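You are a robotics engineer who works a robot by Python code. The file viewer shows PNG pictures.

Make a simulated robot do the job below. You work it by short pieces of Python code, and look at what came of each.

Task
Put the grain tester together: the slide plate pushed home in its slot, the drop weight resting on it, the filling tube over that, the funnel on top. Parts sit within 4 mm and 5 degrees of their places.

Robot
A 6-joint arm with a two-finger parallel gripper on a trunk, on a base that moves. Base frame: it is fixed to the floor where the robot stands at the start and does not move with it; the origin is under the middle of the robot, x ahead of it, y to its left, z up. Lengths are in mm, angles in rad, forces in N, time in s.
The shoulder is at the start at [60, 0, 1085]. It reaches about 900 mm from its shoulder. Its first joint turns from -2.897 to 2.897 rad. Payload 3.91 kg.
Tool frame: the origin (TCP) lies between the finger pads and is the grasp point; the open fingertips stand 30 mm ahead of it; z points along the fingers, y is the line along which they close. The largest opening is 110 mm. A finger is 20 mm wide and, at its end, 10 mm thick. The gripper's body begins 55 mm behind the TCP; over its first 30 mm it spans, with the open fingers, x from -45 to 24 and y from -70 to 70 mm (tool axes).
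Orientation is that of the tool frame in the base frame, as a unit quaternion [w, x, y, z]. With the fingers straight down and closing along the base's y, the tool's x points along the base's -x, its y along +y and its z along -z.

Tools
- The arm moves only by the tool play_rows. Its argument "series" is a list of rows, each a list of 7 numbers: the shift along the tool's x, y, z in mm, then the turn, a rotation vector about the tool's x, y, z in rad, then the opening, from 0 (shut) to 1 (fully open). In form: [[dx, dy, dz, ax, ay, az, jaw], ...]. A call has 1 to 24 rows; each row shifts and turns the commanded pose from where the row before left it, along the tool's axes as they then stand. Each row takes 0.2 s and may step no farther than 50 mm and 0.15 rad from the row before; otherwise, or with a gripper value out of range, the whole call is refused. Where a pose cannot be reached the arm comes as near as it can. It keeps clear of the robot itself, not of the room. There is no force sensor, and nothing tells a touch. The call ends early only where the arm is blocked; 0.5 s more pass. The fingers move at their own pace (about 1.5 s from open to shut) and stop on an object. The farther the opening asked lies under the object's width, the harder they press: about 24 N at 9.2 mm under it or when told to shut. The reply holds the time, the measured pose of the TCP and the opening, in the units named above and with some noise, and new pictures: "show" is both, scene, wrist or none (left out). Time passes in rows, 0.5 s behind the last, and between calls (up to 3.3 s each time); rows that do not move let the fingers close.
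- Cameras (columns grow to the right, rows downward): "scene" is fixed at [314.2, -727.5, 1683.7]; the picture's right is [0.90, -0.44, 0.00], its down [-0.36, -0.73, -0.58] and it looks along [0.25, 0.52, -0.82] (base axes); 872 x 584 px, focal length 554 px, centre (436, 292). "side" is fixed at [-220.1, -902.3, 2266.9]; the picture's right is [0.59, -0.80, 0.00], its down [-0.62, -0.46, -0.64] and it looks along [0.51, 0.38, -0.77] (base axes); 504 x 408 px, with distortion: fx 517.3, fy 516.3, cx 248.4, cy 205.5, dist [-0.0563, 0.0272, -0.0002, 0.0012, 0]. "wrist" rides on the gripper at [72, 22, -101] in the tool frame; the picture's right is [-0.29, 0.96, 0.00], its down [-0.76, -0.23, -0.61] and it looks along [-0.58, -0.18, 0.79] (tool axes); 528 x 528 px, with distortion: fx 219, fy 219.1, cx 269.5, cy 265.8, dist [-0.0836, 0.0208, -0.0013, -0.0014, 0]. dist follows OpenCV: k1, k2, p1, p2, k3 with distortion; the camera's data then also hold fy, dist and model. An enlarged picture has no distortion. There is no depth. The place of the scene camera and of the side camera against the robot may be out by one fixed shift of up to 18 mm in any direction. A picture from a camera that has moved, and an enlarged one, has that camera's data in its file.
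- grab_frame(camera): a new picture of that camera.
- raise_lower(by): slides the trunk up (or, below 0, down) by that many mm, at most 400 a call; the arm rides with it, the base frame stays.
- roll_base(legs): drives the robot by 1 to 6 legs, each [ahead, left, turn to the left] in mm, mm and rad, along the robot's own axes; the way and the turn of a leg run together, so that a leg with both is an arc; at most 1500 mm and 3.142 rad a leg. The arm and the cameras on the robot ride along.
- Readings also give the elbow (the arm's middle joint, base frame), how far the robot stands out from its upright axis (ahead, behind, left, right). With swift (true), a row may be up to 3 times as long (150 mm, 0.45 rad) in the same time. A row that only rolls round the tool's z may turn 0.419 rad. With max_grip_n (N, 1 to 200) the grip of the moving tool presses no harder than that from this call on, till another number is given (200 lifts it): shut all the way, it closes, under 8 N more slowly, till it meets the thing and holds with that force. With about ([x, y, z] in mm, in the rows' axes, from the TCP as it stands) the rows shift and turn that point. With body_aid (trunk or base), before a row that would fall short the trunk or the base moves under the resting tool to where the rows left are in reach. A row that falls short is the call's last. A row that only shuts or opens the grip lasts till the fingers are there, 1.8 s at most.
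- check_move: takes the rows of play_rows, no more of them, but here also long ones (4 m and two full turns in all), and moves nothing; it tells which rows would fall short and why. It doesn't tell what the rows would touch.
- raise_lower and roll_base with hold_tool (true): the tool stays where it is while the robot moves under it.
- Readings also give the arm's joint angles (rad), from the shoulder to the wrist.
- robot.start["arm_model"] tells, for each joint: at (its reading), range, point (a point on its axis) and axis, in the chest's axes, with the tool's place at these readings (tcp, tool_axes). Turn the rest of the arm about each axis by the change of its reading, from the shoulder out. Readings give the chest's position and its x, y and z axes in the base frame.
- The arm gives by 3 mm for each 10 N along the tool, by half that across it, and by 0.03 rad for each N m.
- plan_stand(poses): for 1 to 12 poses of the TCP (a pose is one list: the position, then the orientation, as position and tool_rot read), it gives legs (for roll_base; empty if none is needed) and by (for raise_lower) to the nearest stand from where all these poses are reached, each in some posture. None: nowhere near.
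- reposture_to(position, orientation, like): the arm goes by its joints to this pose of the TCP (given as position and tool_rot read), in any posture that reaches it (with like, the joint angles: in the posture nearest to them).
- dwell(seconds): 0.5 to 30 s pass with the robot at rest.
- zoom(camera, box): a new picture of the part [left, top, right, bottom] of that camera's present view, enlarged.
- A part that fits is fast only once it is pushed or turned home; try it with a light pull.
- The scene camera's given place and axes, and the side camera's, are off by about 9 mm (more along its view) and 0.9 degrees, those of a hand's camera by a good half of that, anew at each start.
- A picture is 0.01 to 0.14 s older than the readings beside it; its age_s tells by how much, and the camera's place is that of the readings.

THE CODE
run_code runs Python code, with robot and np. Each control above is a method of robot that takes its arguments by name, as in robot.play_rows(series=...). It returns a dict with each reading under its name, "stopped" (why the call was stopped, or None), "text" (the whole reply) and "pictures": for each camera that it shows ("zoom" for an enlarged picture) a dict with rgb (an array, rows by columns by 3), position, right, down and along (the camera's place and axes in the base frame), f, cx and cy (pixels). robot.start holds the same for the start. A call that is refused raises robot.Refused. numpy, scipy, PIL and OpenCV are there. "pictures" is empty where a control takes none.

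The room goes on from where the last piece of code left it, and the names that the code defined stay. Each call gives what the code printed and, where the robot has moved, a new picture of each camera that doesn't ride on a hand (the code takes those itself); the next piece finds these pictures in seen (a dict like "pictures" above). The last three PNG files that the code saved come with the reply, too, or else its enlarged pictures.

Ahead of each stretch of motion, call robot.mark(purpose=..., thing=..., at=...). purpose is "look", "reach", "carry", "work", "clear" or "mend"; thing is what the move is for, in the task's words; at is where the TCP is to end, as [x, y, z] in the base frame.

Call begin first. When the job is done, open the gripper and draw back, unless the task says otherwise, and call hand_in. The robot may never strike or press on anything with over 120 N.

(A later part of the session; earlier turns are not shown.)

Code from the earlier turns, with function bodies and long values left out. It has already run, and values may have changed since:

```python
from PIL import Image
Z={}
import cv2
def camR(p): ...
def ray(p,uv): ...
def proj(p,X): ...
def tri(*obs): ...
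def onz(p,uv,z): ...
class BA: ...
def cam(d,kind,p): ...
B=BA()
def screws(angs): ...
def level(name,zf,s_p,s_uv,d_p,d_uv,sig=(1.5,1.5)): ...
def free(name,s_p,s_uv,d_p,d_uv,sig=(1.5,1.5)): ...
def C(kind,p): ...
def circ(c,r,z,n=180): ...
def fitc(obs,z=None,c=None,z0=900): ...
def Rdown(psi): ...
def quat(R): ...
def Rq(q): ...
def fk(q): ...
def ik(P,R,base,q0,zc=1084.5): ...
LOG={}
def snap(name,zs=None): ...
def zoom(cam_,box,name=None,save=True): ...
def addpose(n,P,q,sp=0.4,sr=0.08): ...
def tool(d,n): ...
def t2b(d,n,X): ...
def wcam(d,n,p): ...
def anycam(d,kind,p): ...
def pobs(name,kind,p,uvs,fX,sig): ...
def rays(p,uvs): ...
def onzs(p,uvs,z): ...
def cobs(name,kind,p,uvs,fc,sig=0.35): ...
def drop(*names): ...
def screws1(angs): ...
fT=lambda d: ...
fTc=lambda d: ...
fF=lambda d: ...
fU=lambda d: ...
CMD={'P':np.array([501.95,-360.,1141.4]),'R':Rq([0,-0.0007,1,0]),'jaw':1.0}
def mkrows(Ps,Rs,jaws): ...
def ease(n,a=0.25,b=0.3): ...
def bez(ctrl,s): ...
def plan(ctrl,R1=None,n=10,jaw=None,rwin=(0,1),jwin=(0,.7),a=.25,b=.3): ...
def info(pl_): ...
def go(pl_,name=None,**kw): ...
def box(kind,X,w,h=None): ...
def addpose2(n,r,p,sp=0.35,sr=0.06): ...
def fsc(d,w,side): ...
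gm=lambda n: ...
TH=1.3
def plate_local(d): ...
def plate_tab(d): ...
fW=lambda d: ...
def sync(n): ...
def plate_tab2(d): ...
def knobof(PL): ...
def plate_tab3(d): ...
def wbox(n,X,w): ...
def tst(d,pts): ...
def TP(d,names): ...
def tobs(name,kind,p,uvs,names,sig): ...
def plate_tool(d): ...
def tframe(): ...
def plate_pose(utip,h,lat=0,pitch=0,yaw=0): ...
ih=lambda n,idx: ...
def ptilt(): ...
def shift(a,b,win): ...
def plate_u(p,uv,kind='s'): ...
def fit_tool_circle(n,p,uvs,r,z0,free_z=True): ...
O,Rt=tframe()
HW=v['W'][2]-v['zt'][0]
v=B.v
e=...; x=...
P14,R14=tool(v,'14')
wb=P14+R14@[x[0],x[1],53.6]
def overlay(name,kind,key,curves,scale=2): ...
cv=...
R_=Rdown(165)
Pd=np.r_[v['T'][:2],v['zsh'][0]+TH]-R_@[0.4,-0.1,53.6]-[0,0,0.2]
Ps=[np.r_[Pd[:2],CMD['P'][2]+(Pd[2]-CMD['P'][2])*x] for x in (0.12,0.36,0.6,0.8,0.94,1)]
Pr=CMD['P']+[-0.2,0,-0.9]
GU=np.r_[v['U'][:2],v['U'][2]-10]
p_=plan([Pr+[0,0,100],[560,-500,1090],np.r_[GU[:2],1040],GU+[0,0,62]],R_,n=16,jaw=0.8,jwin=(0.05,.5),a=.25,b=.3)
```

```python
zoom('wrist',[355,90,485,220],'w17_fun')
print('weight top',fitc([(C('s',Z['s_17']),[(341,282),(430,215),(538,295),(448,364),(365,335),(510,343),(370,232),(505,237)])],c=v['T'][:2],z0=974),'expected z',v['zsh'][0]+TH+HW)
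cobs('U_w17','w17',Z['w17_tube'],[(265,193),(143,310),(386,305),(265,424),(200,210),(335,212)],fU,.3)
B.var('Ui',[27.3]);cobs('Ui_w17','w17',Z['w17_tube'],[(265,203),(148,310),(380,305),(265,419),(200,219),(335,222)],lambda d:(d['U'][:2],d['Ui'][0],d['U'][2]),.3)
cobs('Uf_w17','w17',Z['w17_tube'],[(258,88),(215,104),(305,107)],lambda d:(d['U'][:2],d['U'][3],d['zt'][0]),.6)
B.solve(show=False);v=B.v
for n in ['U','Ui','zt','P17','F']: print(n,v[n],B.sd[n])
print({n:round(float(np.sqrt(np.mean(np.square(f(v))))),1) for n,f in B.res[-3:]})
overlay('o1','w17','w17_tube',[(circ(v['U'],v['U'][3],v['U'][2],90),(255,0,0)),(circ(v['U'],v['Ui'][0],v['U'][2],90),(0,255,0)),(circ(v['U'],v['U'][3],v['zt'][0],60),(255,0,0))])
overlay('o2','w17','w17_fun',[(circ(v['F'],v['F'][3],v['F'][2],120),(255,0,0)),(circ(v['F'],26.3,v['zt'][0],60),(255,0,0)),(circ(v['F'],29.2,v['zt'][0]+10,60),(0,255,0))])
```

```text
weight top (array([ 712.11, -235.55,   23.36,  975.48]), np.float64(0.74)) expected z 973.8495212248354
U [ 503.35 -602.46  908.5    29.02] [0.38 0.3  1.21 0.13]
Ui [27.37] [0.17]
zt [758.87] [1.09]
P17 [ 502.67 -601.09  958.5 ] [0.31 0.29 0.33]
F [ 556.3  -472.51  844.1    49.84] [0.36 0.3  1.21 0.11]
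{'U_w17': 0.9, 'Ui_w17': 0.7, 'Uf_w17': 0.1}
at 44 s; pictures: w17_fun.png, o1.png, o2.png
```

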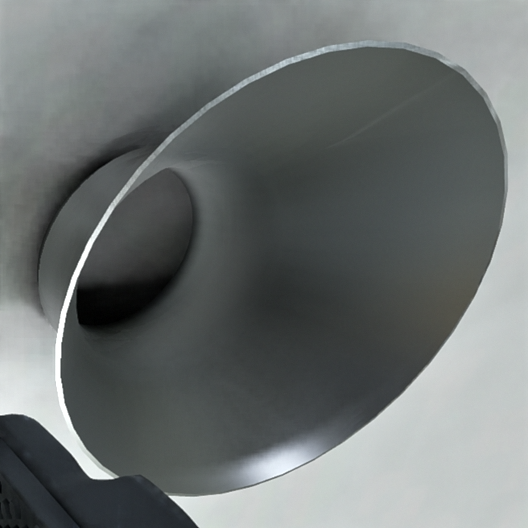

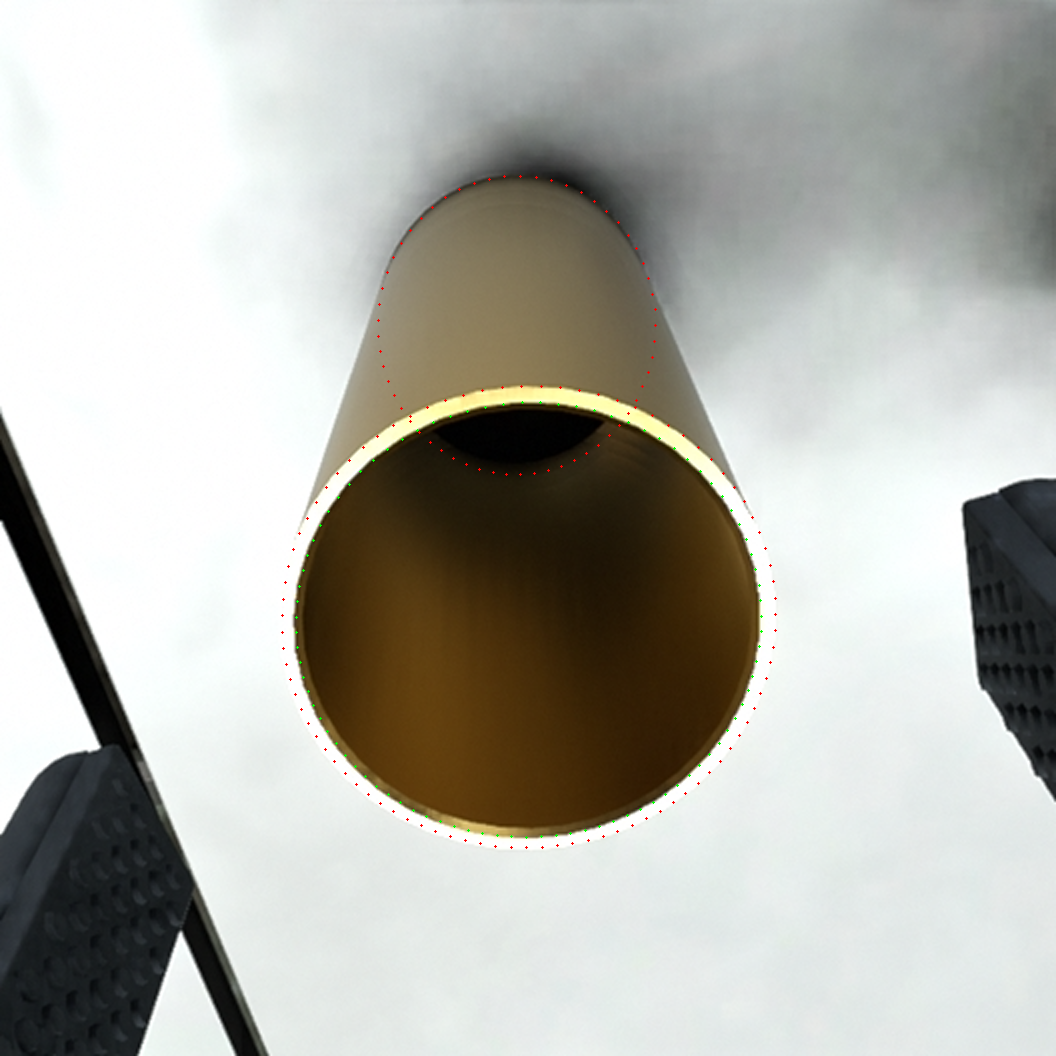

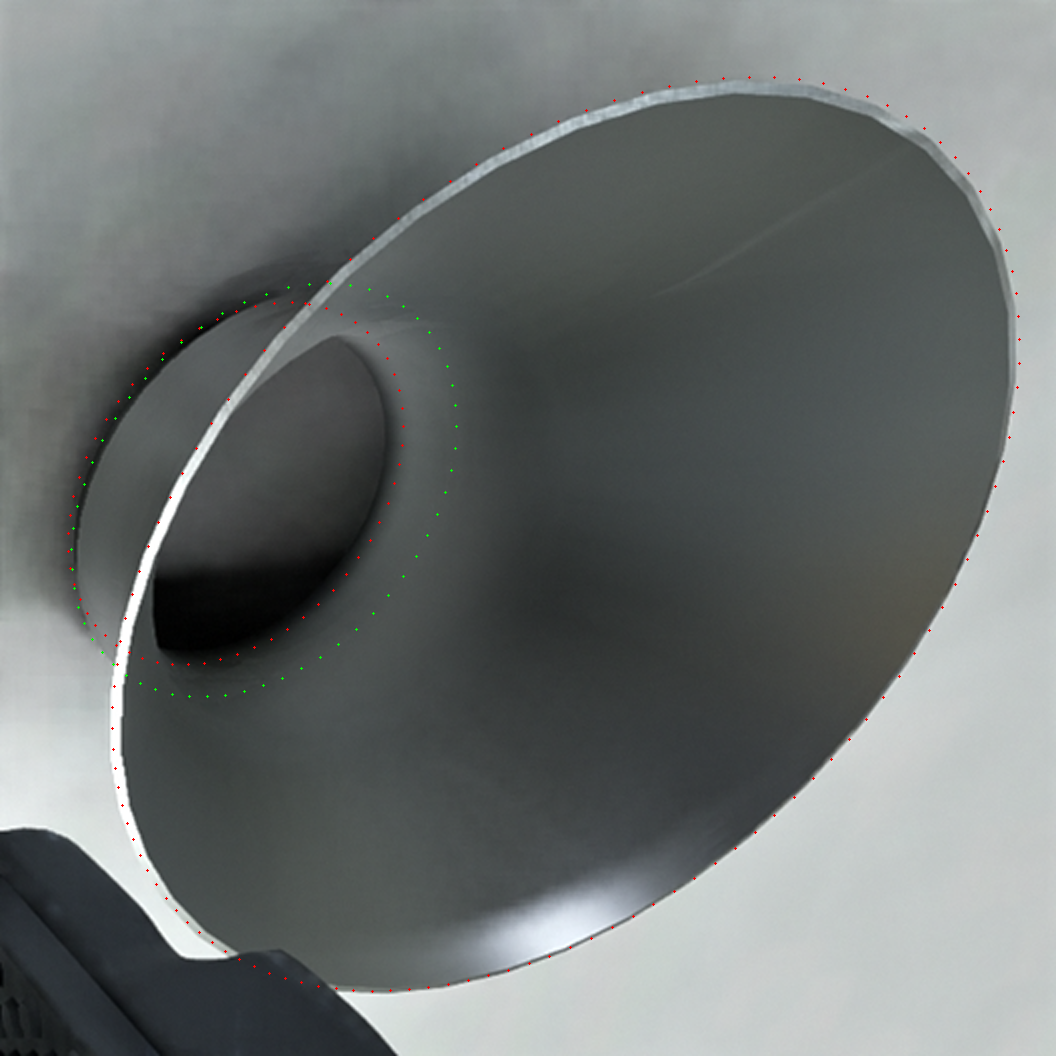

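```python
sync('17');GU=np.r_[v['U'][:2],v['U'][2]-10];print(GU)
robot.mark(purpose='reach',thing='filling tube',at=GU.tolist())
Ps,Rs,js=plan([np.r_[GU[:2],935],GU],R_,n=6,jaw=0.67,rwin=(0,.6),jwin=(0.35,1),a=.3,b=.6)
r=go((list(Ps)+[Ps[-1]],Rs+[Rs[-1]],list(js)+[0.0]),'18');snap('w18');addpose2('18',LOG['18'],Z['w18'])
zoom('wrist',[170,130,380,340],'w18_tube');zoom('side',box('d',GU-[0,0,50],80),'d_18')
```

```text
[ 503.35 -602.46  898.5 ]
stopped None t 47.0 pos [502.6, -602.3, 898.6] cmd [ 503.35 -602.46  898.5 ] err [-0.75  0.16  0.1 ] rot err deg [-0.11  0.01  0.05] grip 57.7 q [1.33, 1.096, 0.0, 0.93, -0.002, 1.114, -1.066] chest [298.9, -20.7, 1085.2]
at 47 s; pictures: scene, side, w18.png, w18_tube.png, d_18.png
```

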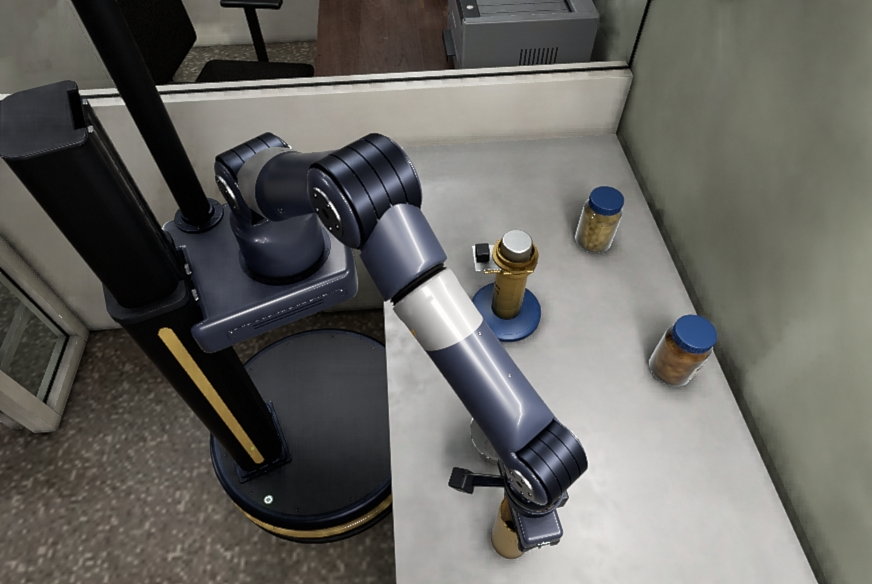

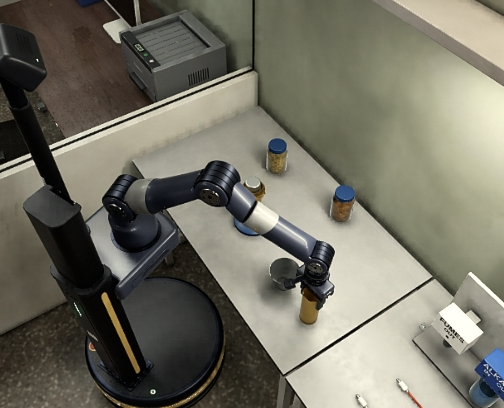

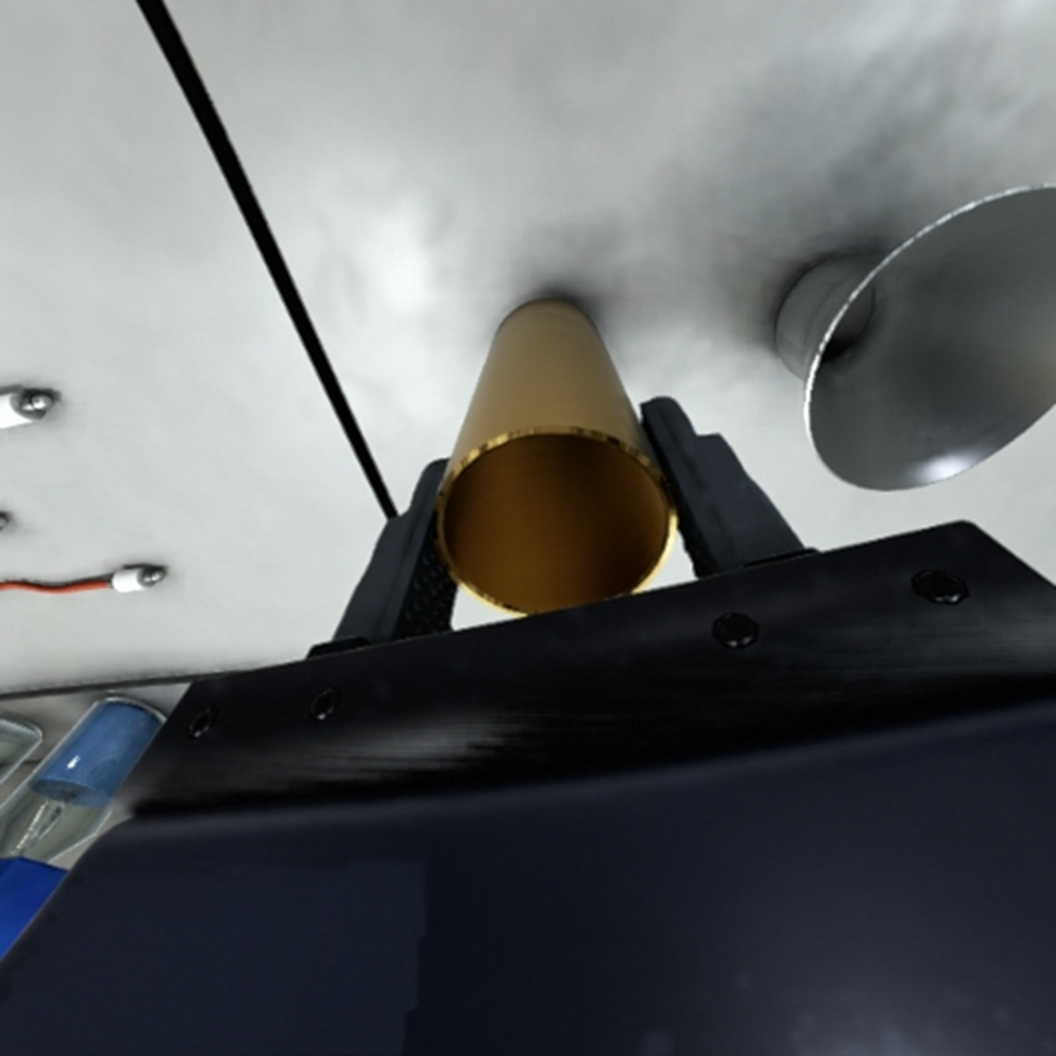

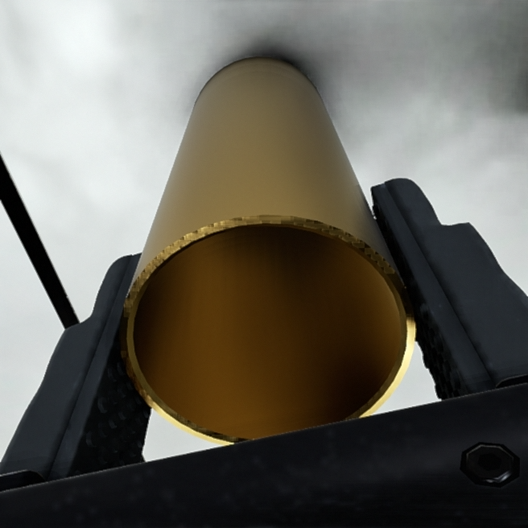

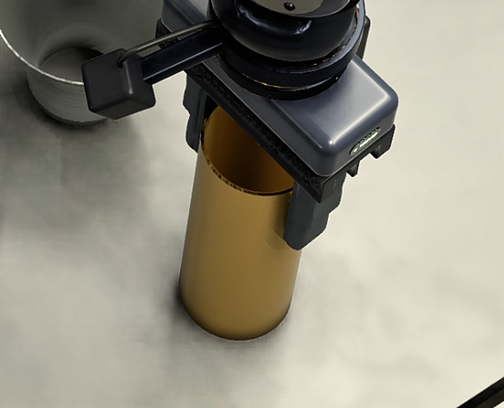

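```python
P18,R18=tool(v,'18');tb=R18.T@(np.r_[v['U'][:2],v['zt'][0]]-P18);print('bottom in tool',tb)
print(fit_tool_circle('18',Z['w18_tube'],[(270,215),(121,335),(416,325),(170,245),(360,240),(215,441),(385,400)],v['U'][3],-10))
tb=np.array([tb[0],0,tb[2]])
Pt=np.r_[v['T'][:2],975.5+5]-R_@tb
CMD['P']=(CMD['P']+P18)/2
p_=plan([CMD['P']+[0,0,230],np.r_[v['T'][:2]+[-20,-35],1225],Pt],R_,n=18,a=.22,b=.35)
for P in p_[0]: print(P,'r T',np.linalg.norm(P[:2]-O[:2]).round(1),'r F',np.linalg.norm(P[:2]-v['F'][:2]).round(1),'bottom',(P[2]-tb[2]).round(1))
info(p_)
```

```text
bottom in tool [ -0.45  -0.04 138.94]
(array([ -0.2 ,  -0.05, -10.26]), np.float64(0.1992105501309922))
[ 503.4  -602.09  906.03] r T 422.0 r F 140.0 bottom 767.1
[ 504.44 -600.27  928.31] r T 420.0 r F 137.9 bottom 789.4
[ 508.26 -593.56  960.81] r T 412.2 r F 130.2 bottom 821.9
[ 516.02 -579.93  996.78] r T 396.5 r F 114.7 bottom 857.8
[ 526.98 -560.69 1029.98] r T 374.4 r F 92.9 bottom 891.0
[ 540.34 -537.22 1059.38] r T 347.4 r F 66.6 bottom 920.4
[ 555.51 -510.58 1084.98] r T 316.7 r F 38.1 bottom 946.0
[ 572.01 -481.58 1106.93] r T 283.4 r F 18.1 bottom 968.0
[ 589.53 -450.79 1125.38] r T 247.9 r F 39.7 bottom 986.4
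[ 607.84 -418.62 1140.39] r T 210.9 r F 74.6 bottom 1001.5
[ 626.76 -385.36 1151.85] r T 172.7 r F 112.1 bottom 1012.9
[ 646.15 -351.26 1159.36] r T 133.4 r F 150.9 bottom 1020.4
[ 665.44 -317.32 1162.05] r T 94.4 r F 189.7 bottom 1023.1
[ 683.11 -286.18 1158.84] r T 58.6 r F 225.4 bottom 1019.9
[ 697.43 -260.92 1149.44] r T 29.6 r F 254.3 bottom 1010.5
[ 706.69 -244.54 1135.87] r T 10.7 r F 273.1 bottom 996.9
[ 710.8  -237.23 1123.98] r T 2.4 r F 281.5 bottom 985.0
[ 711.78 -235.48 1119.44] r T 0.5 r F 283.5 bottom 980.5
max step 39.9 max turn 0.0
every row is in reach
at 47 s; pictures: scene, side
```

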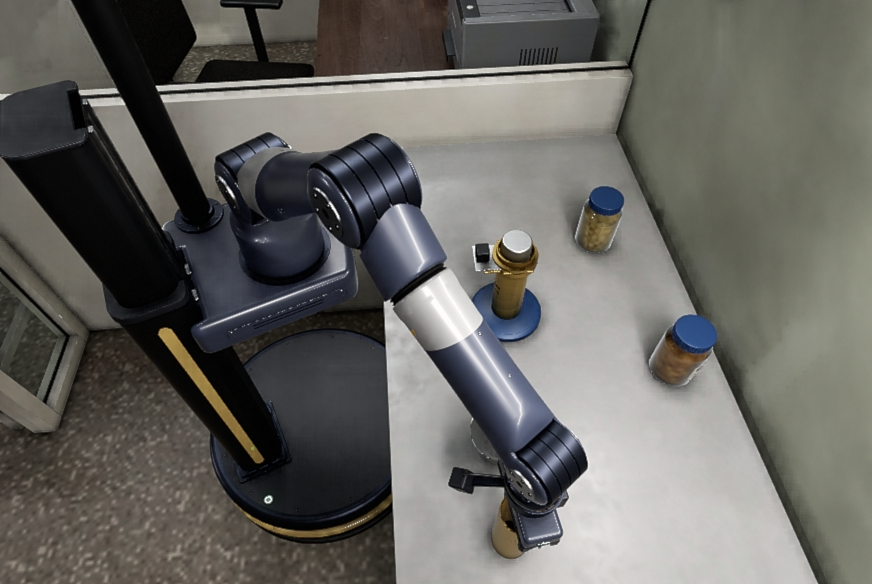

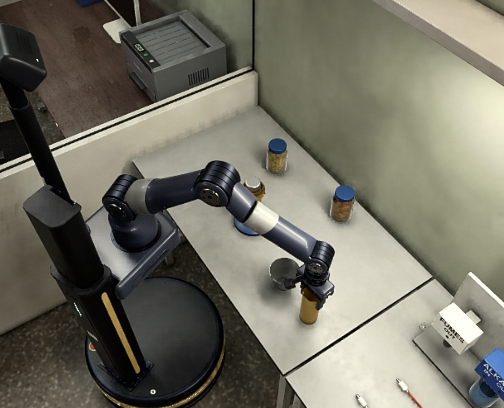

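```python
robot.mark(purpose='carry',thing='filling tube',at=[float(Pt[0]),float(Pt[1]),1081.])
r=go(p_,'19');snap('w19');addpose2('19',LOG['19'],Z['w19'])
zoom('scene',[452,150,600,290],'s_19');zoom('side',[222,164,280,211],'d_19');zoom('wrist',[170,130,380,340],'w19_tube')
```

```text
stopped None t 51.6 pos [710.2, -235.2, 1117.7] cmd [ 711.78 -235.48 1119.44] err [-1.58  0.28 -1.74] rot err deg [-0.1   0.13  0.05] grip 57.6 q [0.552, 0.342, 0.0, 1.487, -0.002, 1.314, -0.29] chest [300.9, -18.8, 1084.4]
at 52 s; pictures: scene, side, s_19.png, d_19.png, w19_tube.png
```

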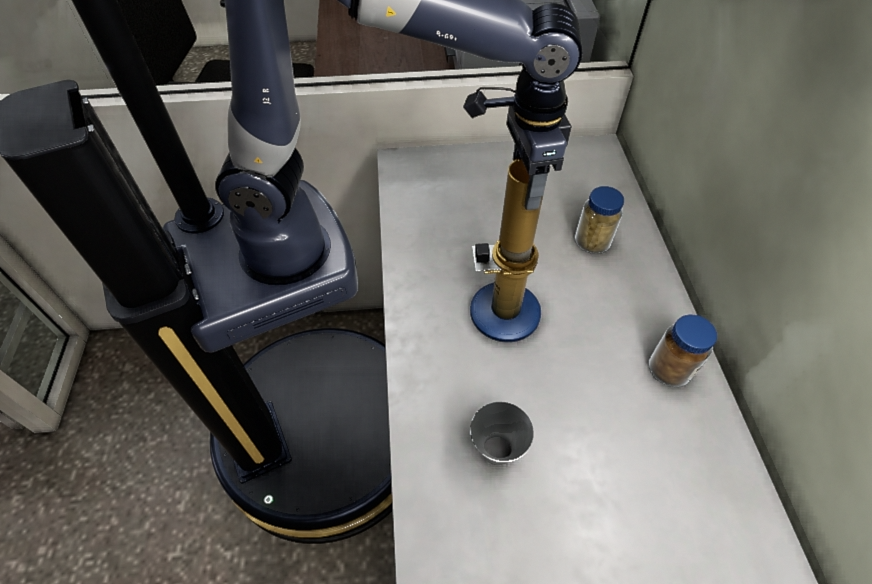

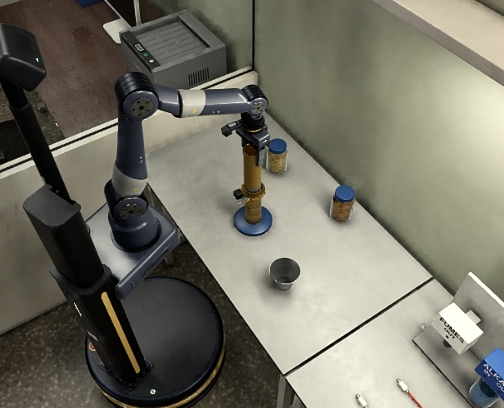

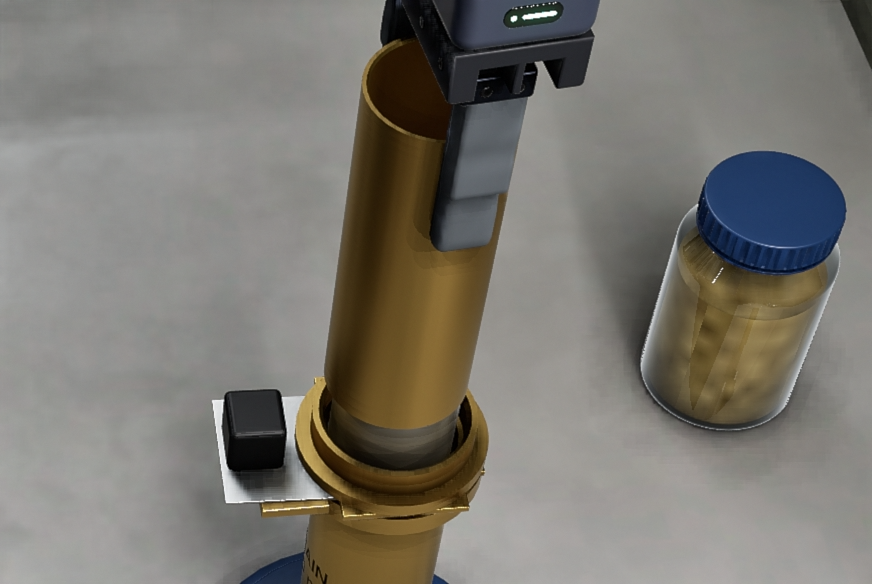

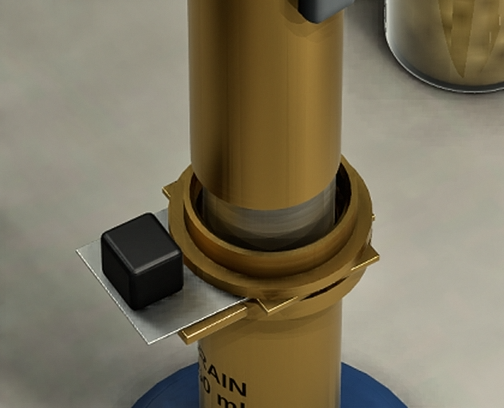

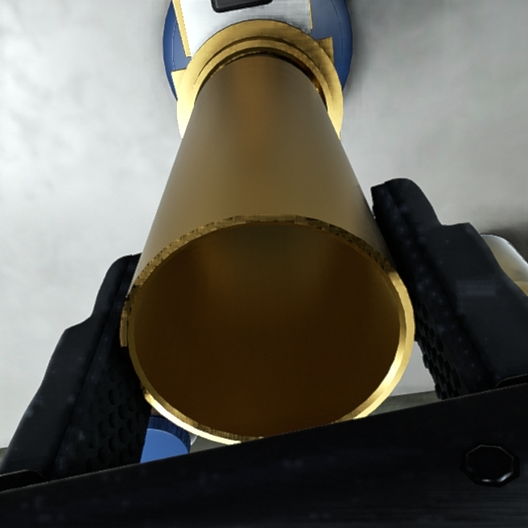

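```python
zoom('scene',[482,215,554,275],'s_19b',save=False);zoom('wrist',[228,125,328,225],'w19_b',save=False)
pobs('g19s','s',Z['s_19'],[(514,18.5)],lambda d:t2b(d,'19',d['led']),1.)
tobs('H_w19','w19',Z['w19_tube'],[(171,72),(331,38)],'r1 r3',1.2)
B.solve(show=False);v=B.v
P19,R19=tool(v,'19');ub=P19+R19@tb;print(P19,ub-v['T'][:3],v['T'])
cv=[(circ(ub,v['U'][3],ub[2],90),(255,0,0)),(circ(v['T'],31.36,v['T'][2],90),(0,255,0)),(circ(v['T'],34,v['T'][2],90),(0,255,0))]
overlay('o1','w19','w19_b',cv);overlay('o2','s','s_19b',cv,1.5);overlay('o3','d','d_19',cv,2)
```

```text
[ 710.09 -234.62 1118.09] [-2.22  0.82 24.89] [ 712.23 -235.59  954.26   33.98]
at 52 s; pictures: o1.png, o2.png, o3.png
```

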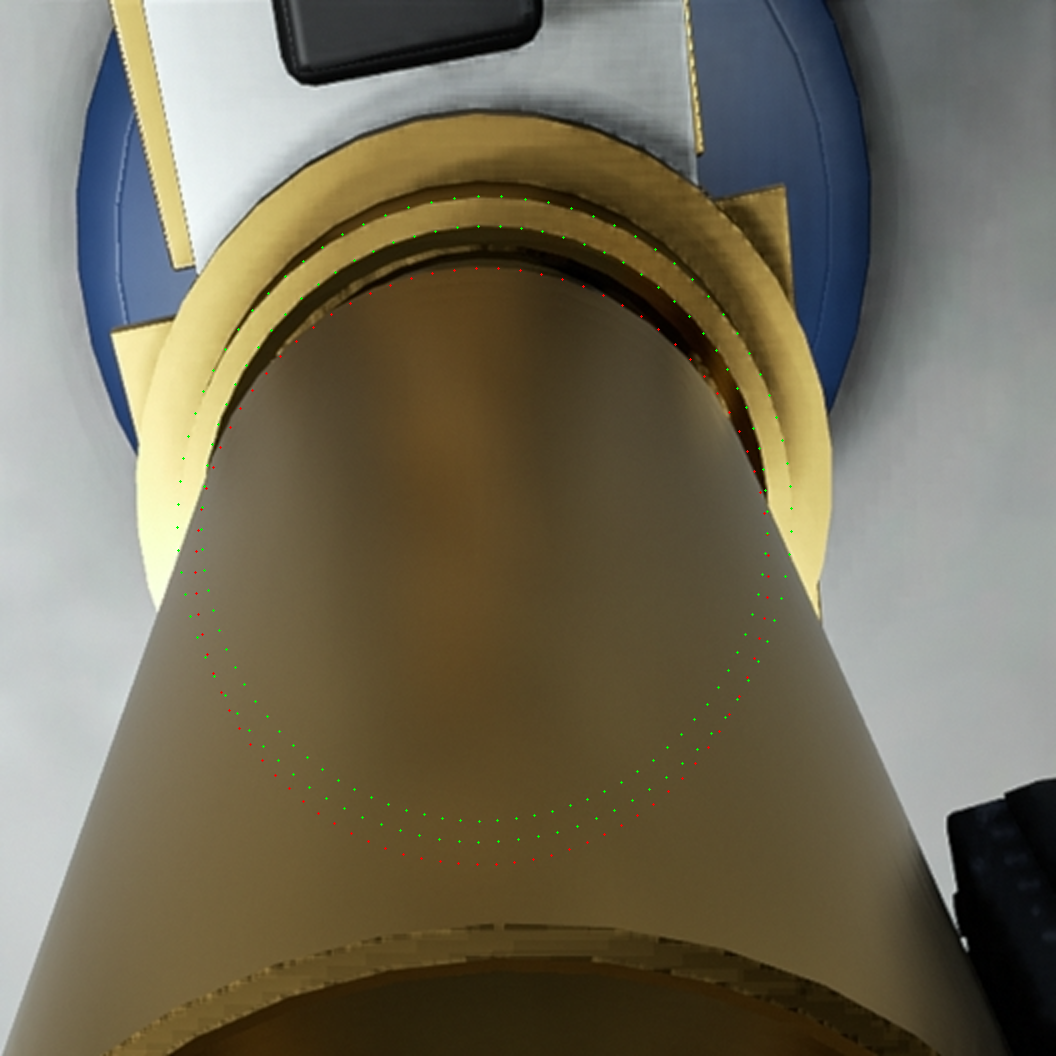

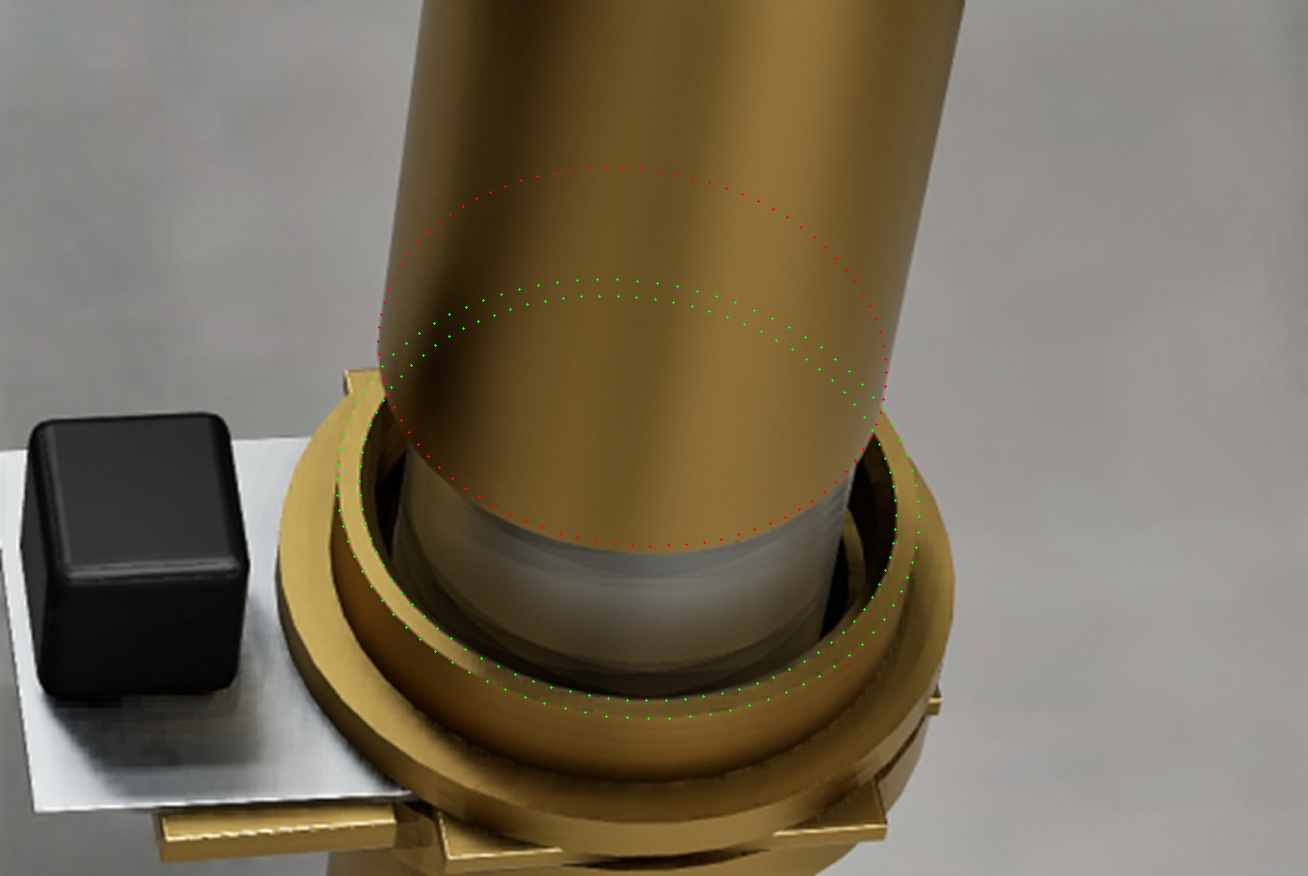

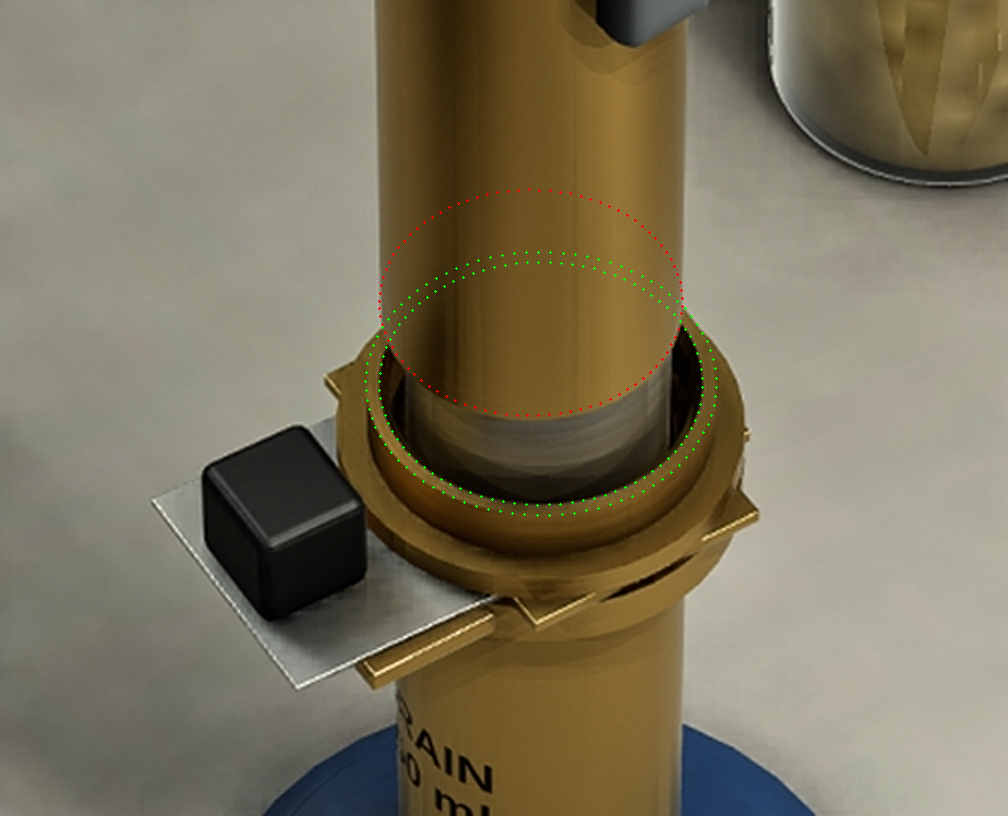

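```python
sync('19');tb2=tb+[0,-0.2,0.4];Pd=np.r_[v['T'][:2],v['T'][2]-12.3]-R_@tb2;print(Pd,CMD['P'])
robot.mark(purpose='carry',thing='filling tube',at=Pd.tolist())
Ps=[np.r_[Pd[:2],CMD['P'][2]+(Pd[2]-CMD['P'][2])*x] for x in (0.03,0.13,0.3,0.48,0.63,0.76,0.88,0.96,1)]
r=go((Ps,[R_]*9,[0]*9),'20');snap('w20');addpose2('20',LOG['20'],Z['w20'])
zoom('scene',[452,150,600,290],'s_20');zoom('side',[222,164,280,211],'d_20');zoom('wrist',[170,130,380,340],'w20_tube')
print('in hand shift',shift(Z['w19_tube'],Z['w20_tube'],(170,190,370,270)))
```

```text
[ 711.84 -235.28 1081.3 ] [ 710.09 -234.62 1118.09]
stopped None t 53.6 pos [713.0, -234.0, 1082.1] cmd [ 711.84 -235.28 1081.3 ] err [1.16 1.28 0.8 ] rot err deg [-0.13 -0.1  -0.06] grip 57.6 q [0.548, 0.382, 0.0, 1.546, -0.002, 1.208, -0.284] chest [300.9, -18.8, 1084.5]
in hand shift [0.25 0.27]
at 54 s; pictures: scene, side, s_20.png, d_20.png, w20_tube.png
```

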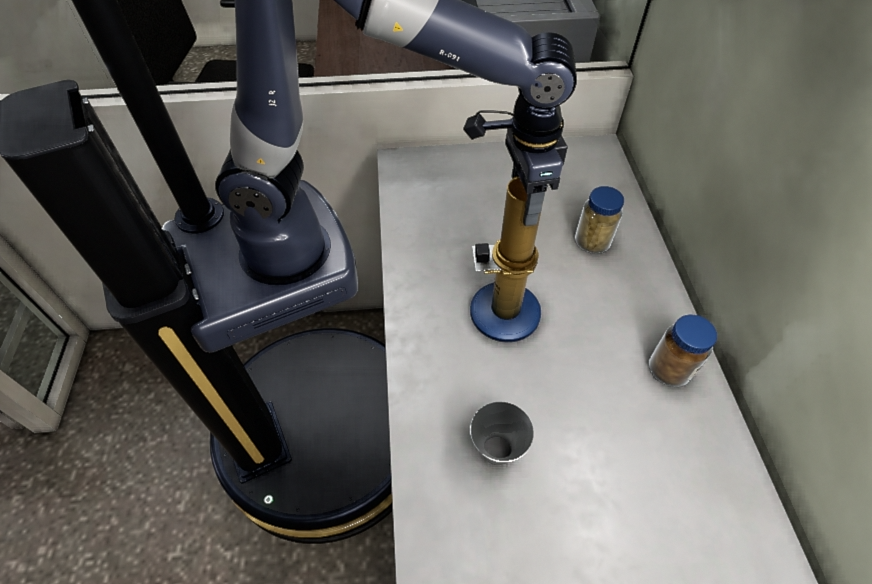

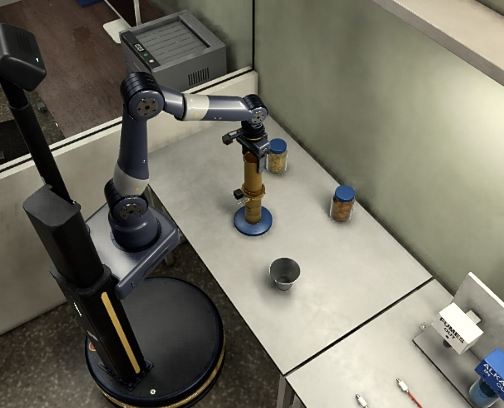

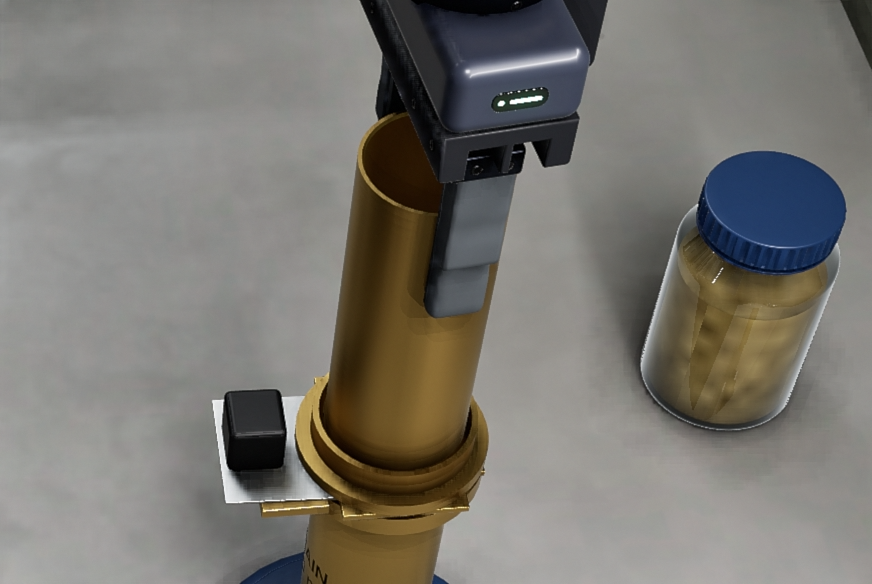

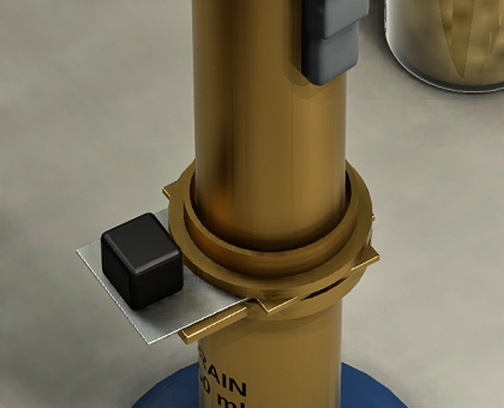

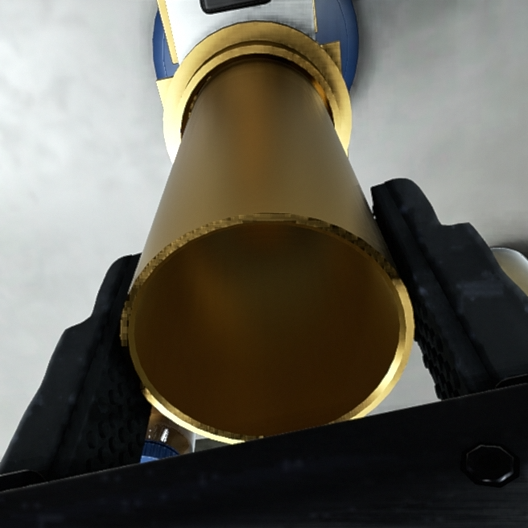

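```python
Pr=CMD['P']+[-0.6,-0.7,-2.0]
robot.mark(purpose='carry',thing='filling tube',at=Pr.tolist())
r=go(([Pr],[R_],[0]),'21');snap('w21');addpose2('21',LOG['21'],Z['w21'])
zoom('scene',[452,150,600,290],'s_21',save=False)
print('tube top shift px',shift(Z['s_20'],Z['s_21'],(350,130,425,220)),'hand',shift(Z['s_20'],Z['s_21'],(450,50,580,125)),'tester',shift(Z['s_20'],Z['s_21'],(200,470,500,540)))
```

```text
stopped None t 54.1 pos [712.6, -234.3, 1082.1] cmd [ 711.24 -235.98 1079.3 ] err [1.36 1.68 2.8 ] rot err deg [-0.04 -0.34 -0.06] grip 57.6 q [0.552, 0.382, 0.0, 1.548, 0.002, 1.206, -0.29] chest [300.8, -18.6, 1084.6]
tube top shift px [-0.25  1.16] hand [-0.44  2.06] tester [0.01 0.03]
at 54 s; pictures: scene, side, w21.png
```

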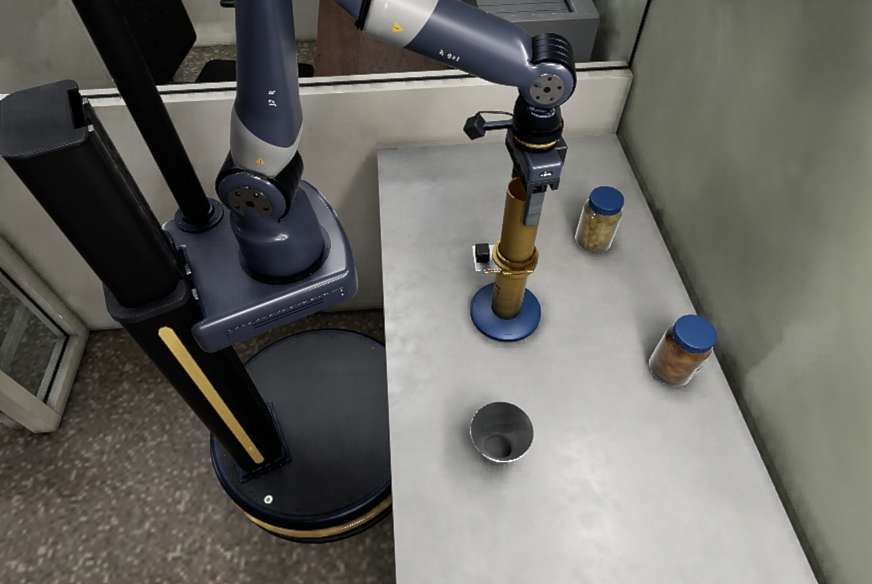

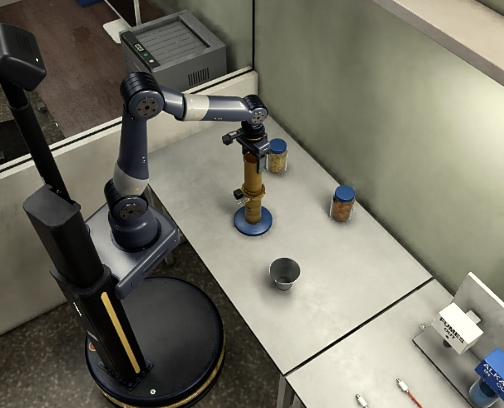

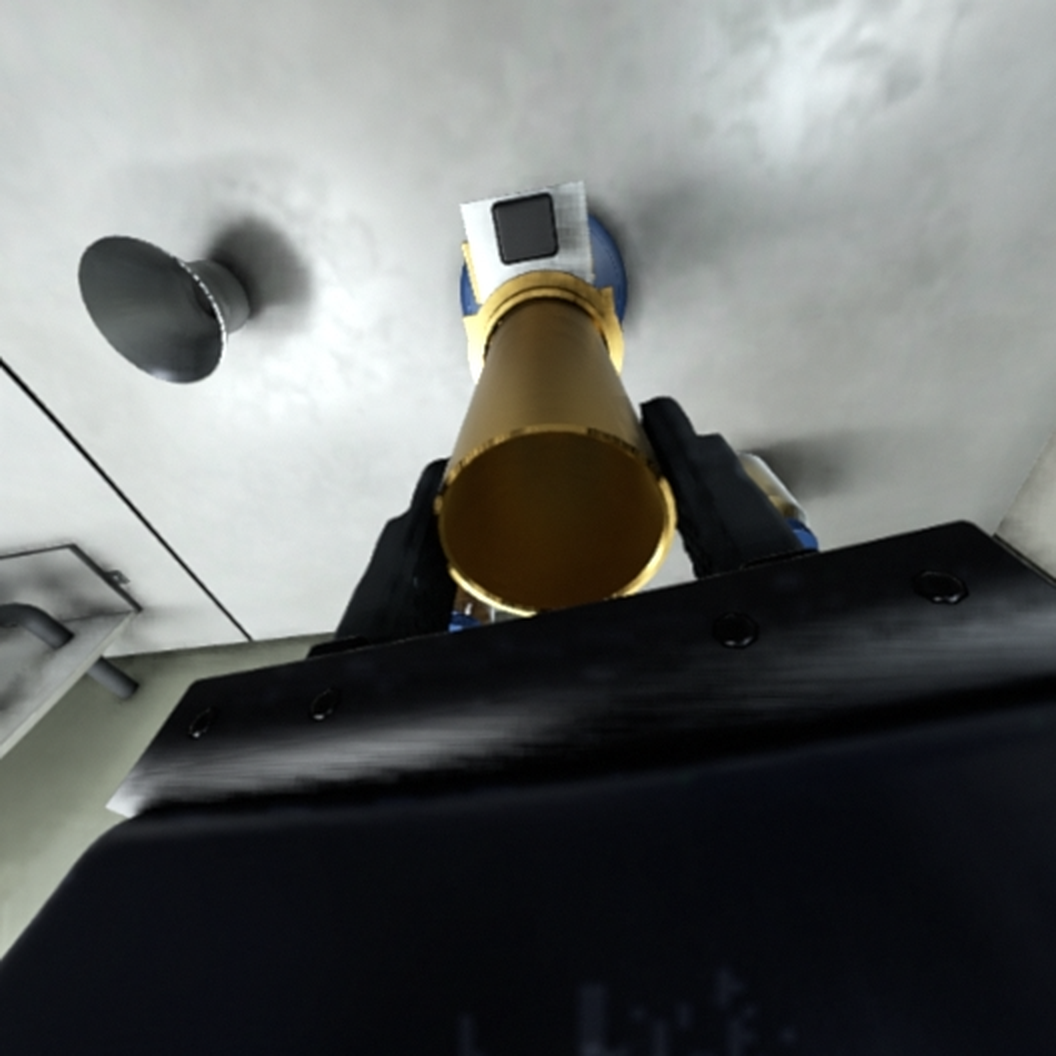

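```python
cobs('F_w17','w17',Z['w17_fun'],[(55,365),(370,41),(508,185),(190,496),(180,127),(420,383),(250,77),(470,75)],fF,.35)
B.solve(show=False);v=B.v;print(v['F'])
Pr=CMD['P']+[0,0,1.5]
robot.mark(purpose='clear',thing='filling tube',at=Pr.tolist())
r=go(([Pr,Pr],[R_,R_],[0.66,0.75]))
GF=np.r_[v['F'][:2],v['F'][2]+6]
p_=plan([Pr+[0,0,150],np.r_[GF[:2]+[15,22],1180],GF+[0,0,44]],R_,n=15,jaw=1.0,jwin=(0,.1),a=.25,b=.3)
for P in p_[0]: print(P,np.linalg.norm(P[:2]-v['T'][:2]).round(1),'tips over tube',(P[2]-30-1092.5).round(1))
info(p_)
robot.mark(purpose='reach',thing='funnel',at=GF.tolist())
r=go(p_,'22');snap('w22');addpose2('22',LOG['22'],Z['w22'])
zoom('scene',[452,150,600,290],'s_22');zoom('wrist',[160,110,390,340],'w22_fun')
```

```text
[ 556.41 -472.6   844.15   49.85]
stopped None t 54.8 pos [711.7, -235.5, 1081.4] cmd [ 711.24 -235.98 1080.8 ] err [0.46 0.48 0.6 ] rot err deg [-0.04 -0.34 -0.06] grip 82.7 q [0.555, 0.382, 0.0, 1.552, 0.002, 1.203, -0.291] chest [300.7, -18.7, 1084.4]
[ 711.09 -236.22 1089.35] 1.3 tips over tube -33.2
[ 708.67 -239.93 1113.07] 5.6 tips over tube -9.4
[ 698.6  -255.38 1143.14] 24.0 tips over tube 20.6
[ 678.91 -285.57 1161.35] 60.0 tips over tube 38.8
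[ 656.57 -319.82 1160.9 ] 100.9 tips over tube 38.4
[ 635.38 -352.28 1147.42] 139.7 tips over tube 24.9
[ 616.47 -381.21 1125.22] 174.3 tips over tube 2.7
[ 600.18 -406.12 1096.86] 204.0 tips over tube -25.6
[ 586.59 -426.86 1064.06] 228.8 tips over tube -58.4
[ 575.67 -443.51 1028.08] 248.7 tips over tube -94.4
[ 567.27 -456.26  989.88] 264.0 tips over tube -132.6
[ 561.54 -464.93  952.64] 274.4 tips over tube -169.9
[ 558.29 -469.81  921.67] 280.3 tips over tube -200.8
[ 556.81 -472.01  901.26] 282.9 tips over tube -221.2
[ 556.41 -472.6   894.15] 283.6 tips over tube -228.3
max step 41.1 max turn 0.0
every row is in reach
stopped None t 58.8 pos [557.5, -472.7, 895.7] cmd [ 556.41 -472.6   894.15] err [ 1.09 -0.1   1.55] rot err deg [-0.04 -0.34 -0.06] grip 110.0 q [1.162, 0.869, 0.0, 1.415, 0.005, 0.853, -0.902] chest [300.2, -20.4, 1084.1]
at 59 s; pictures: scene, side, w22.png, s_22.png, w22_fun.png
```

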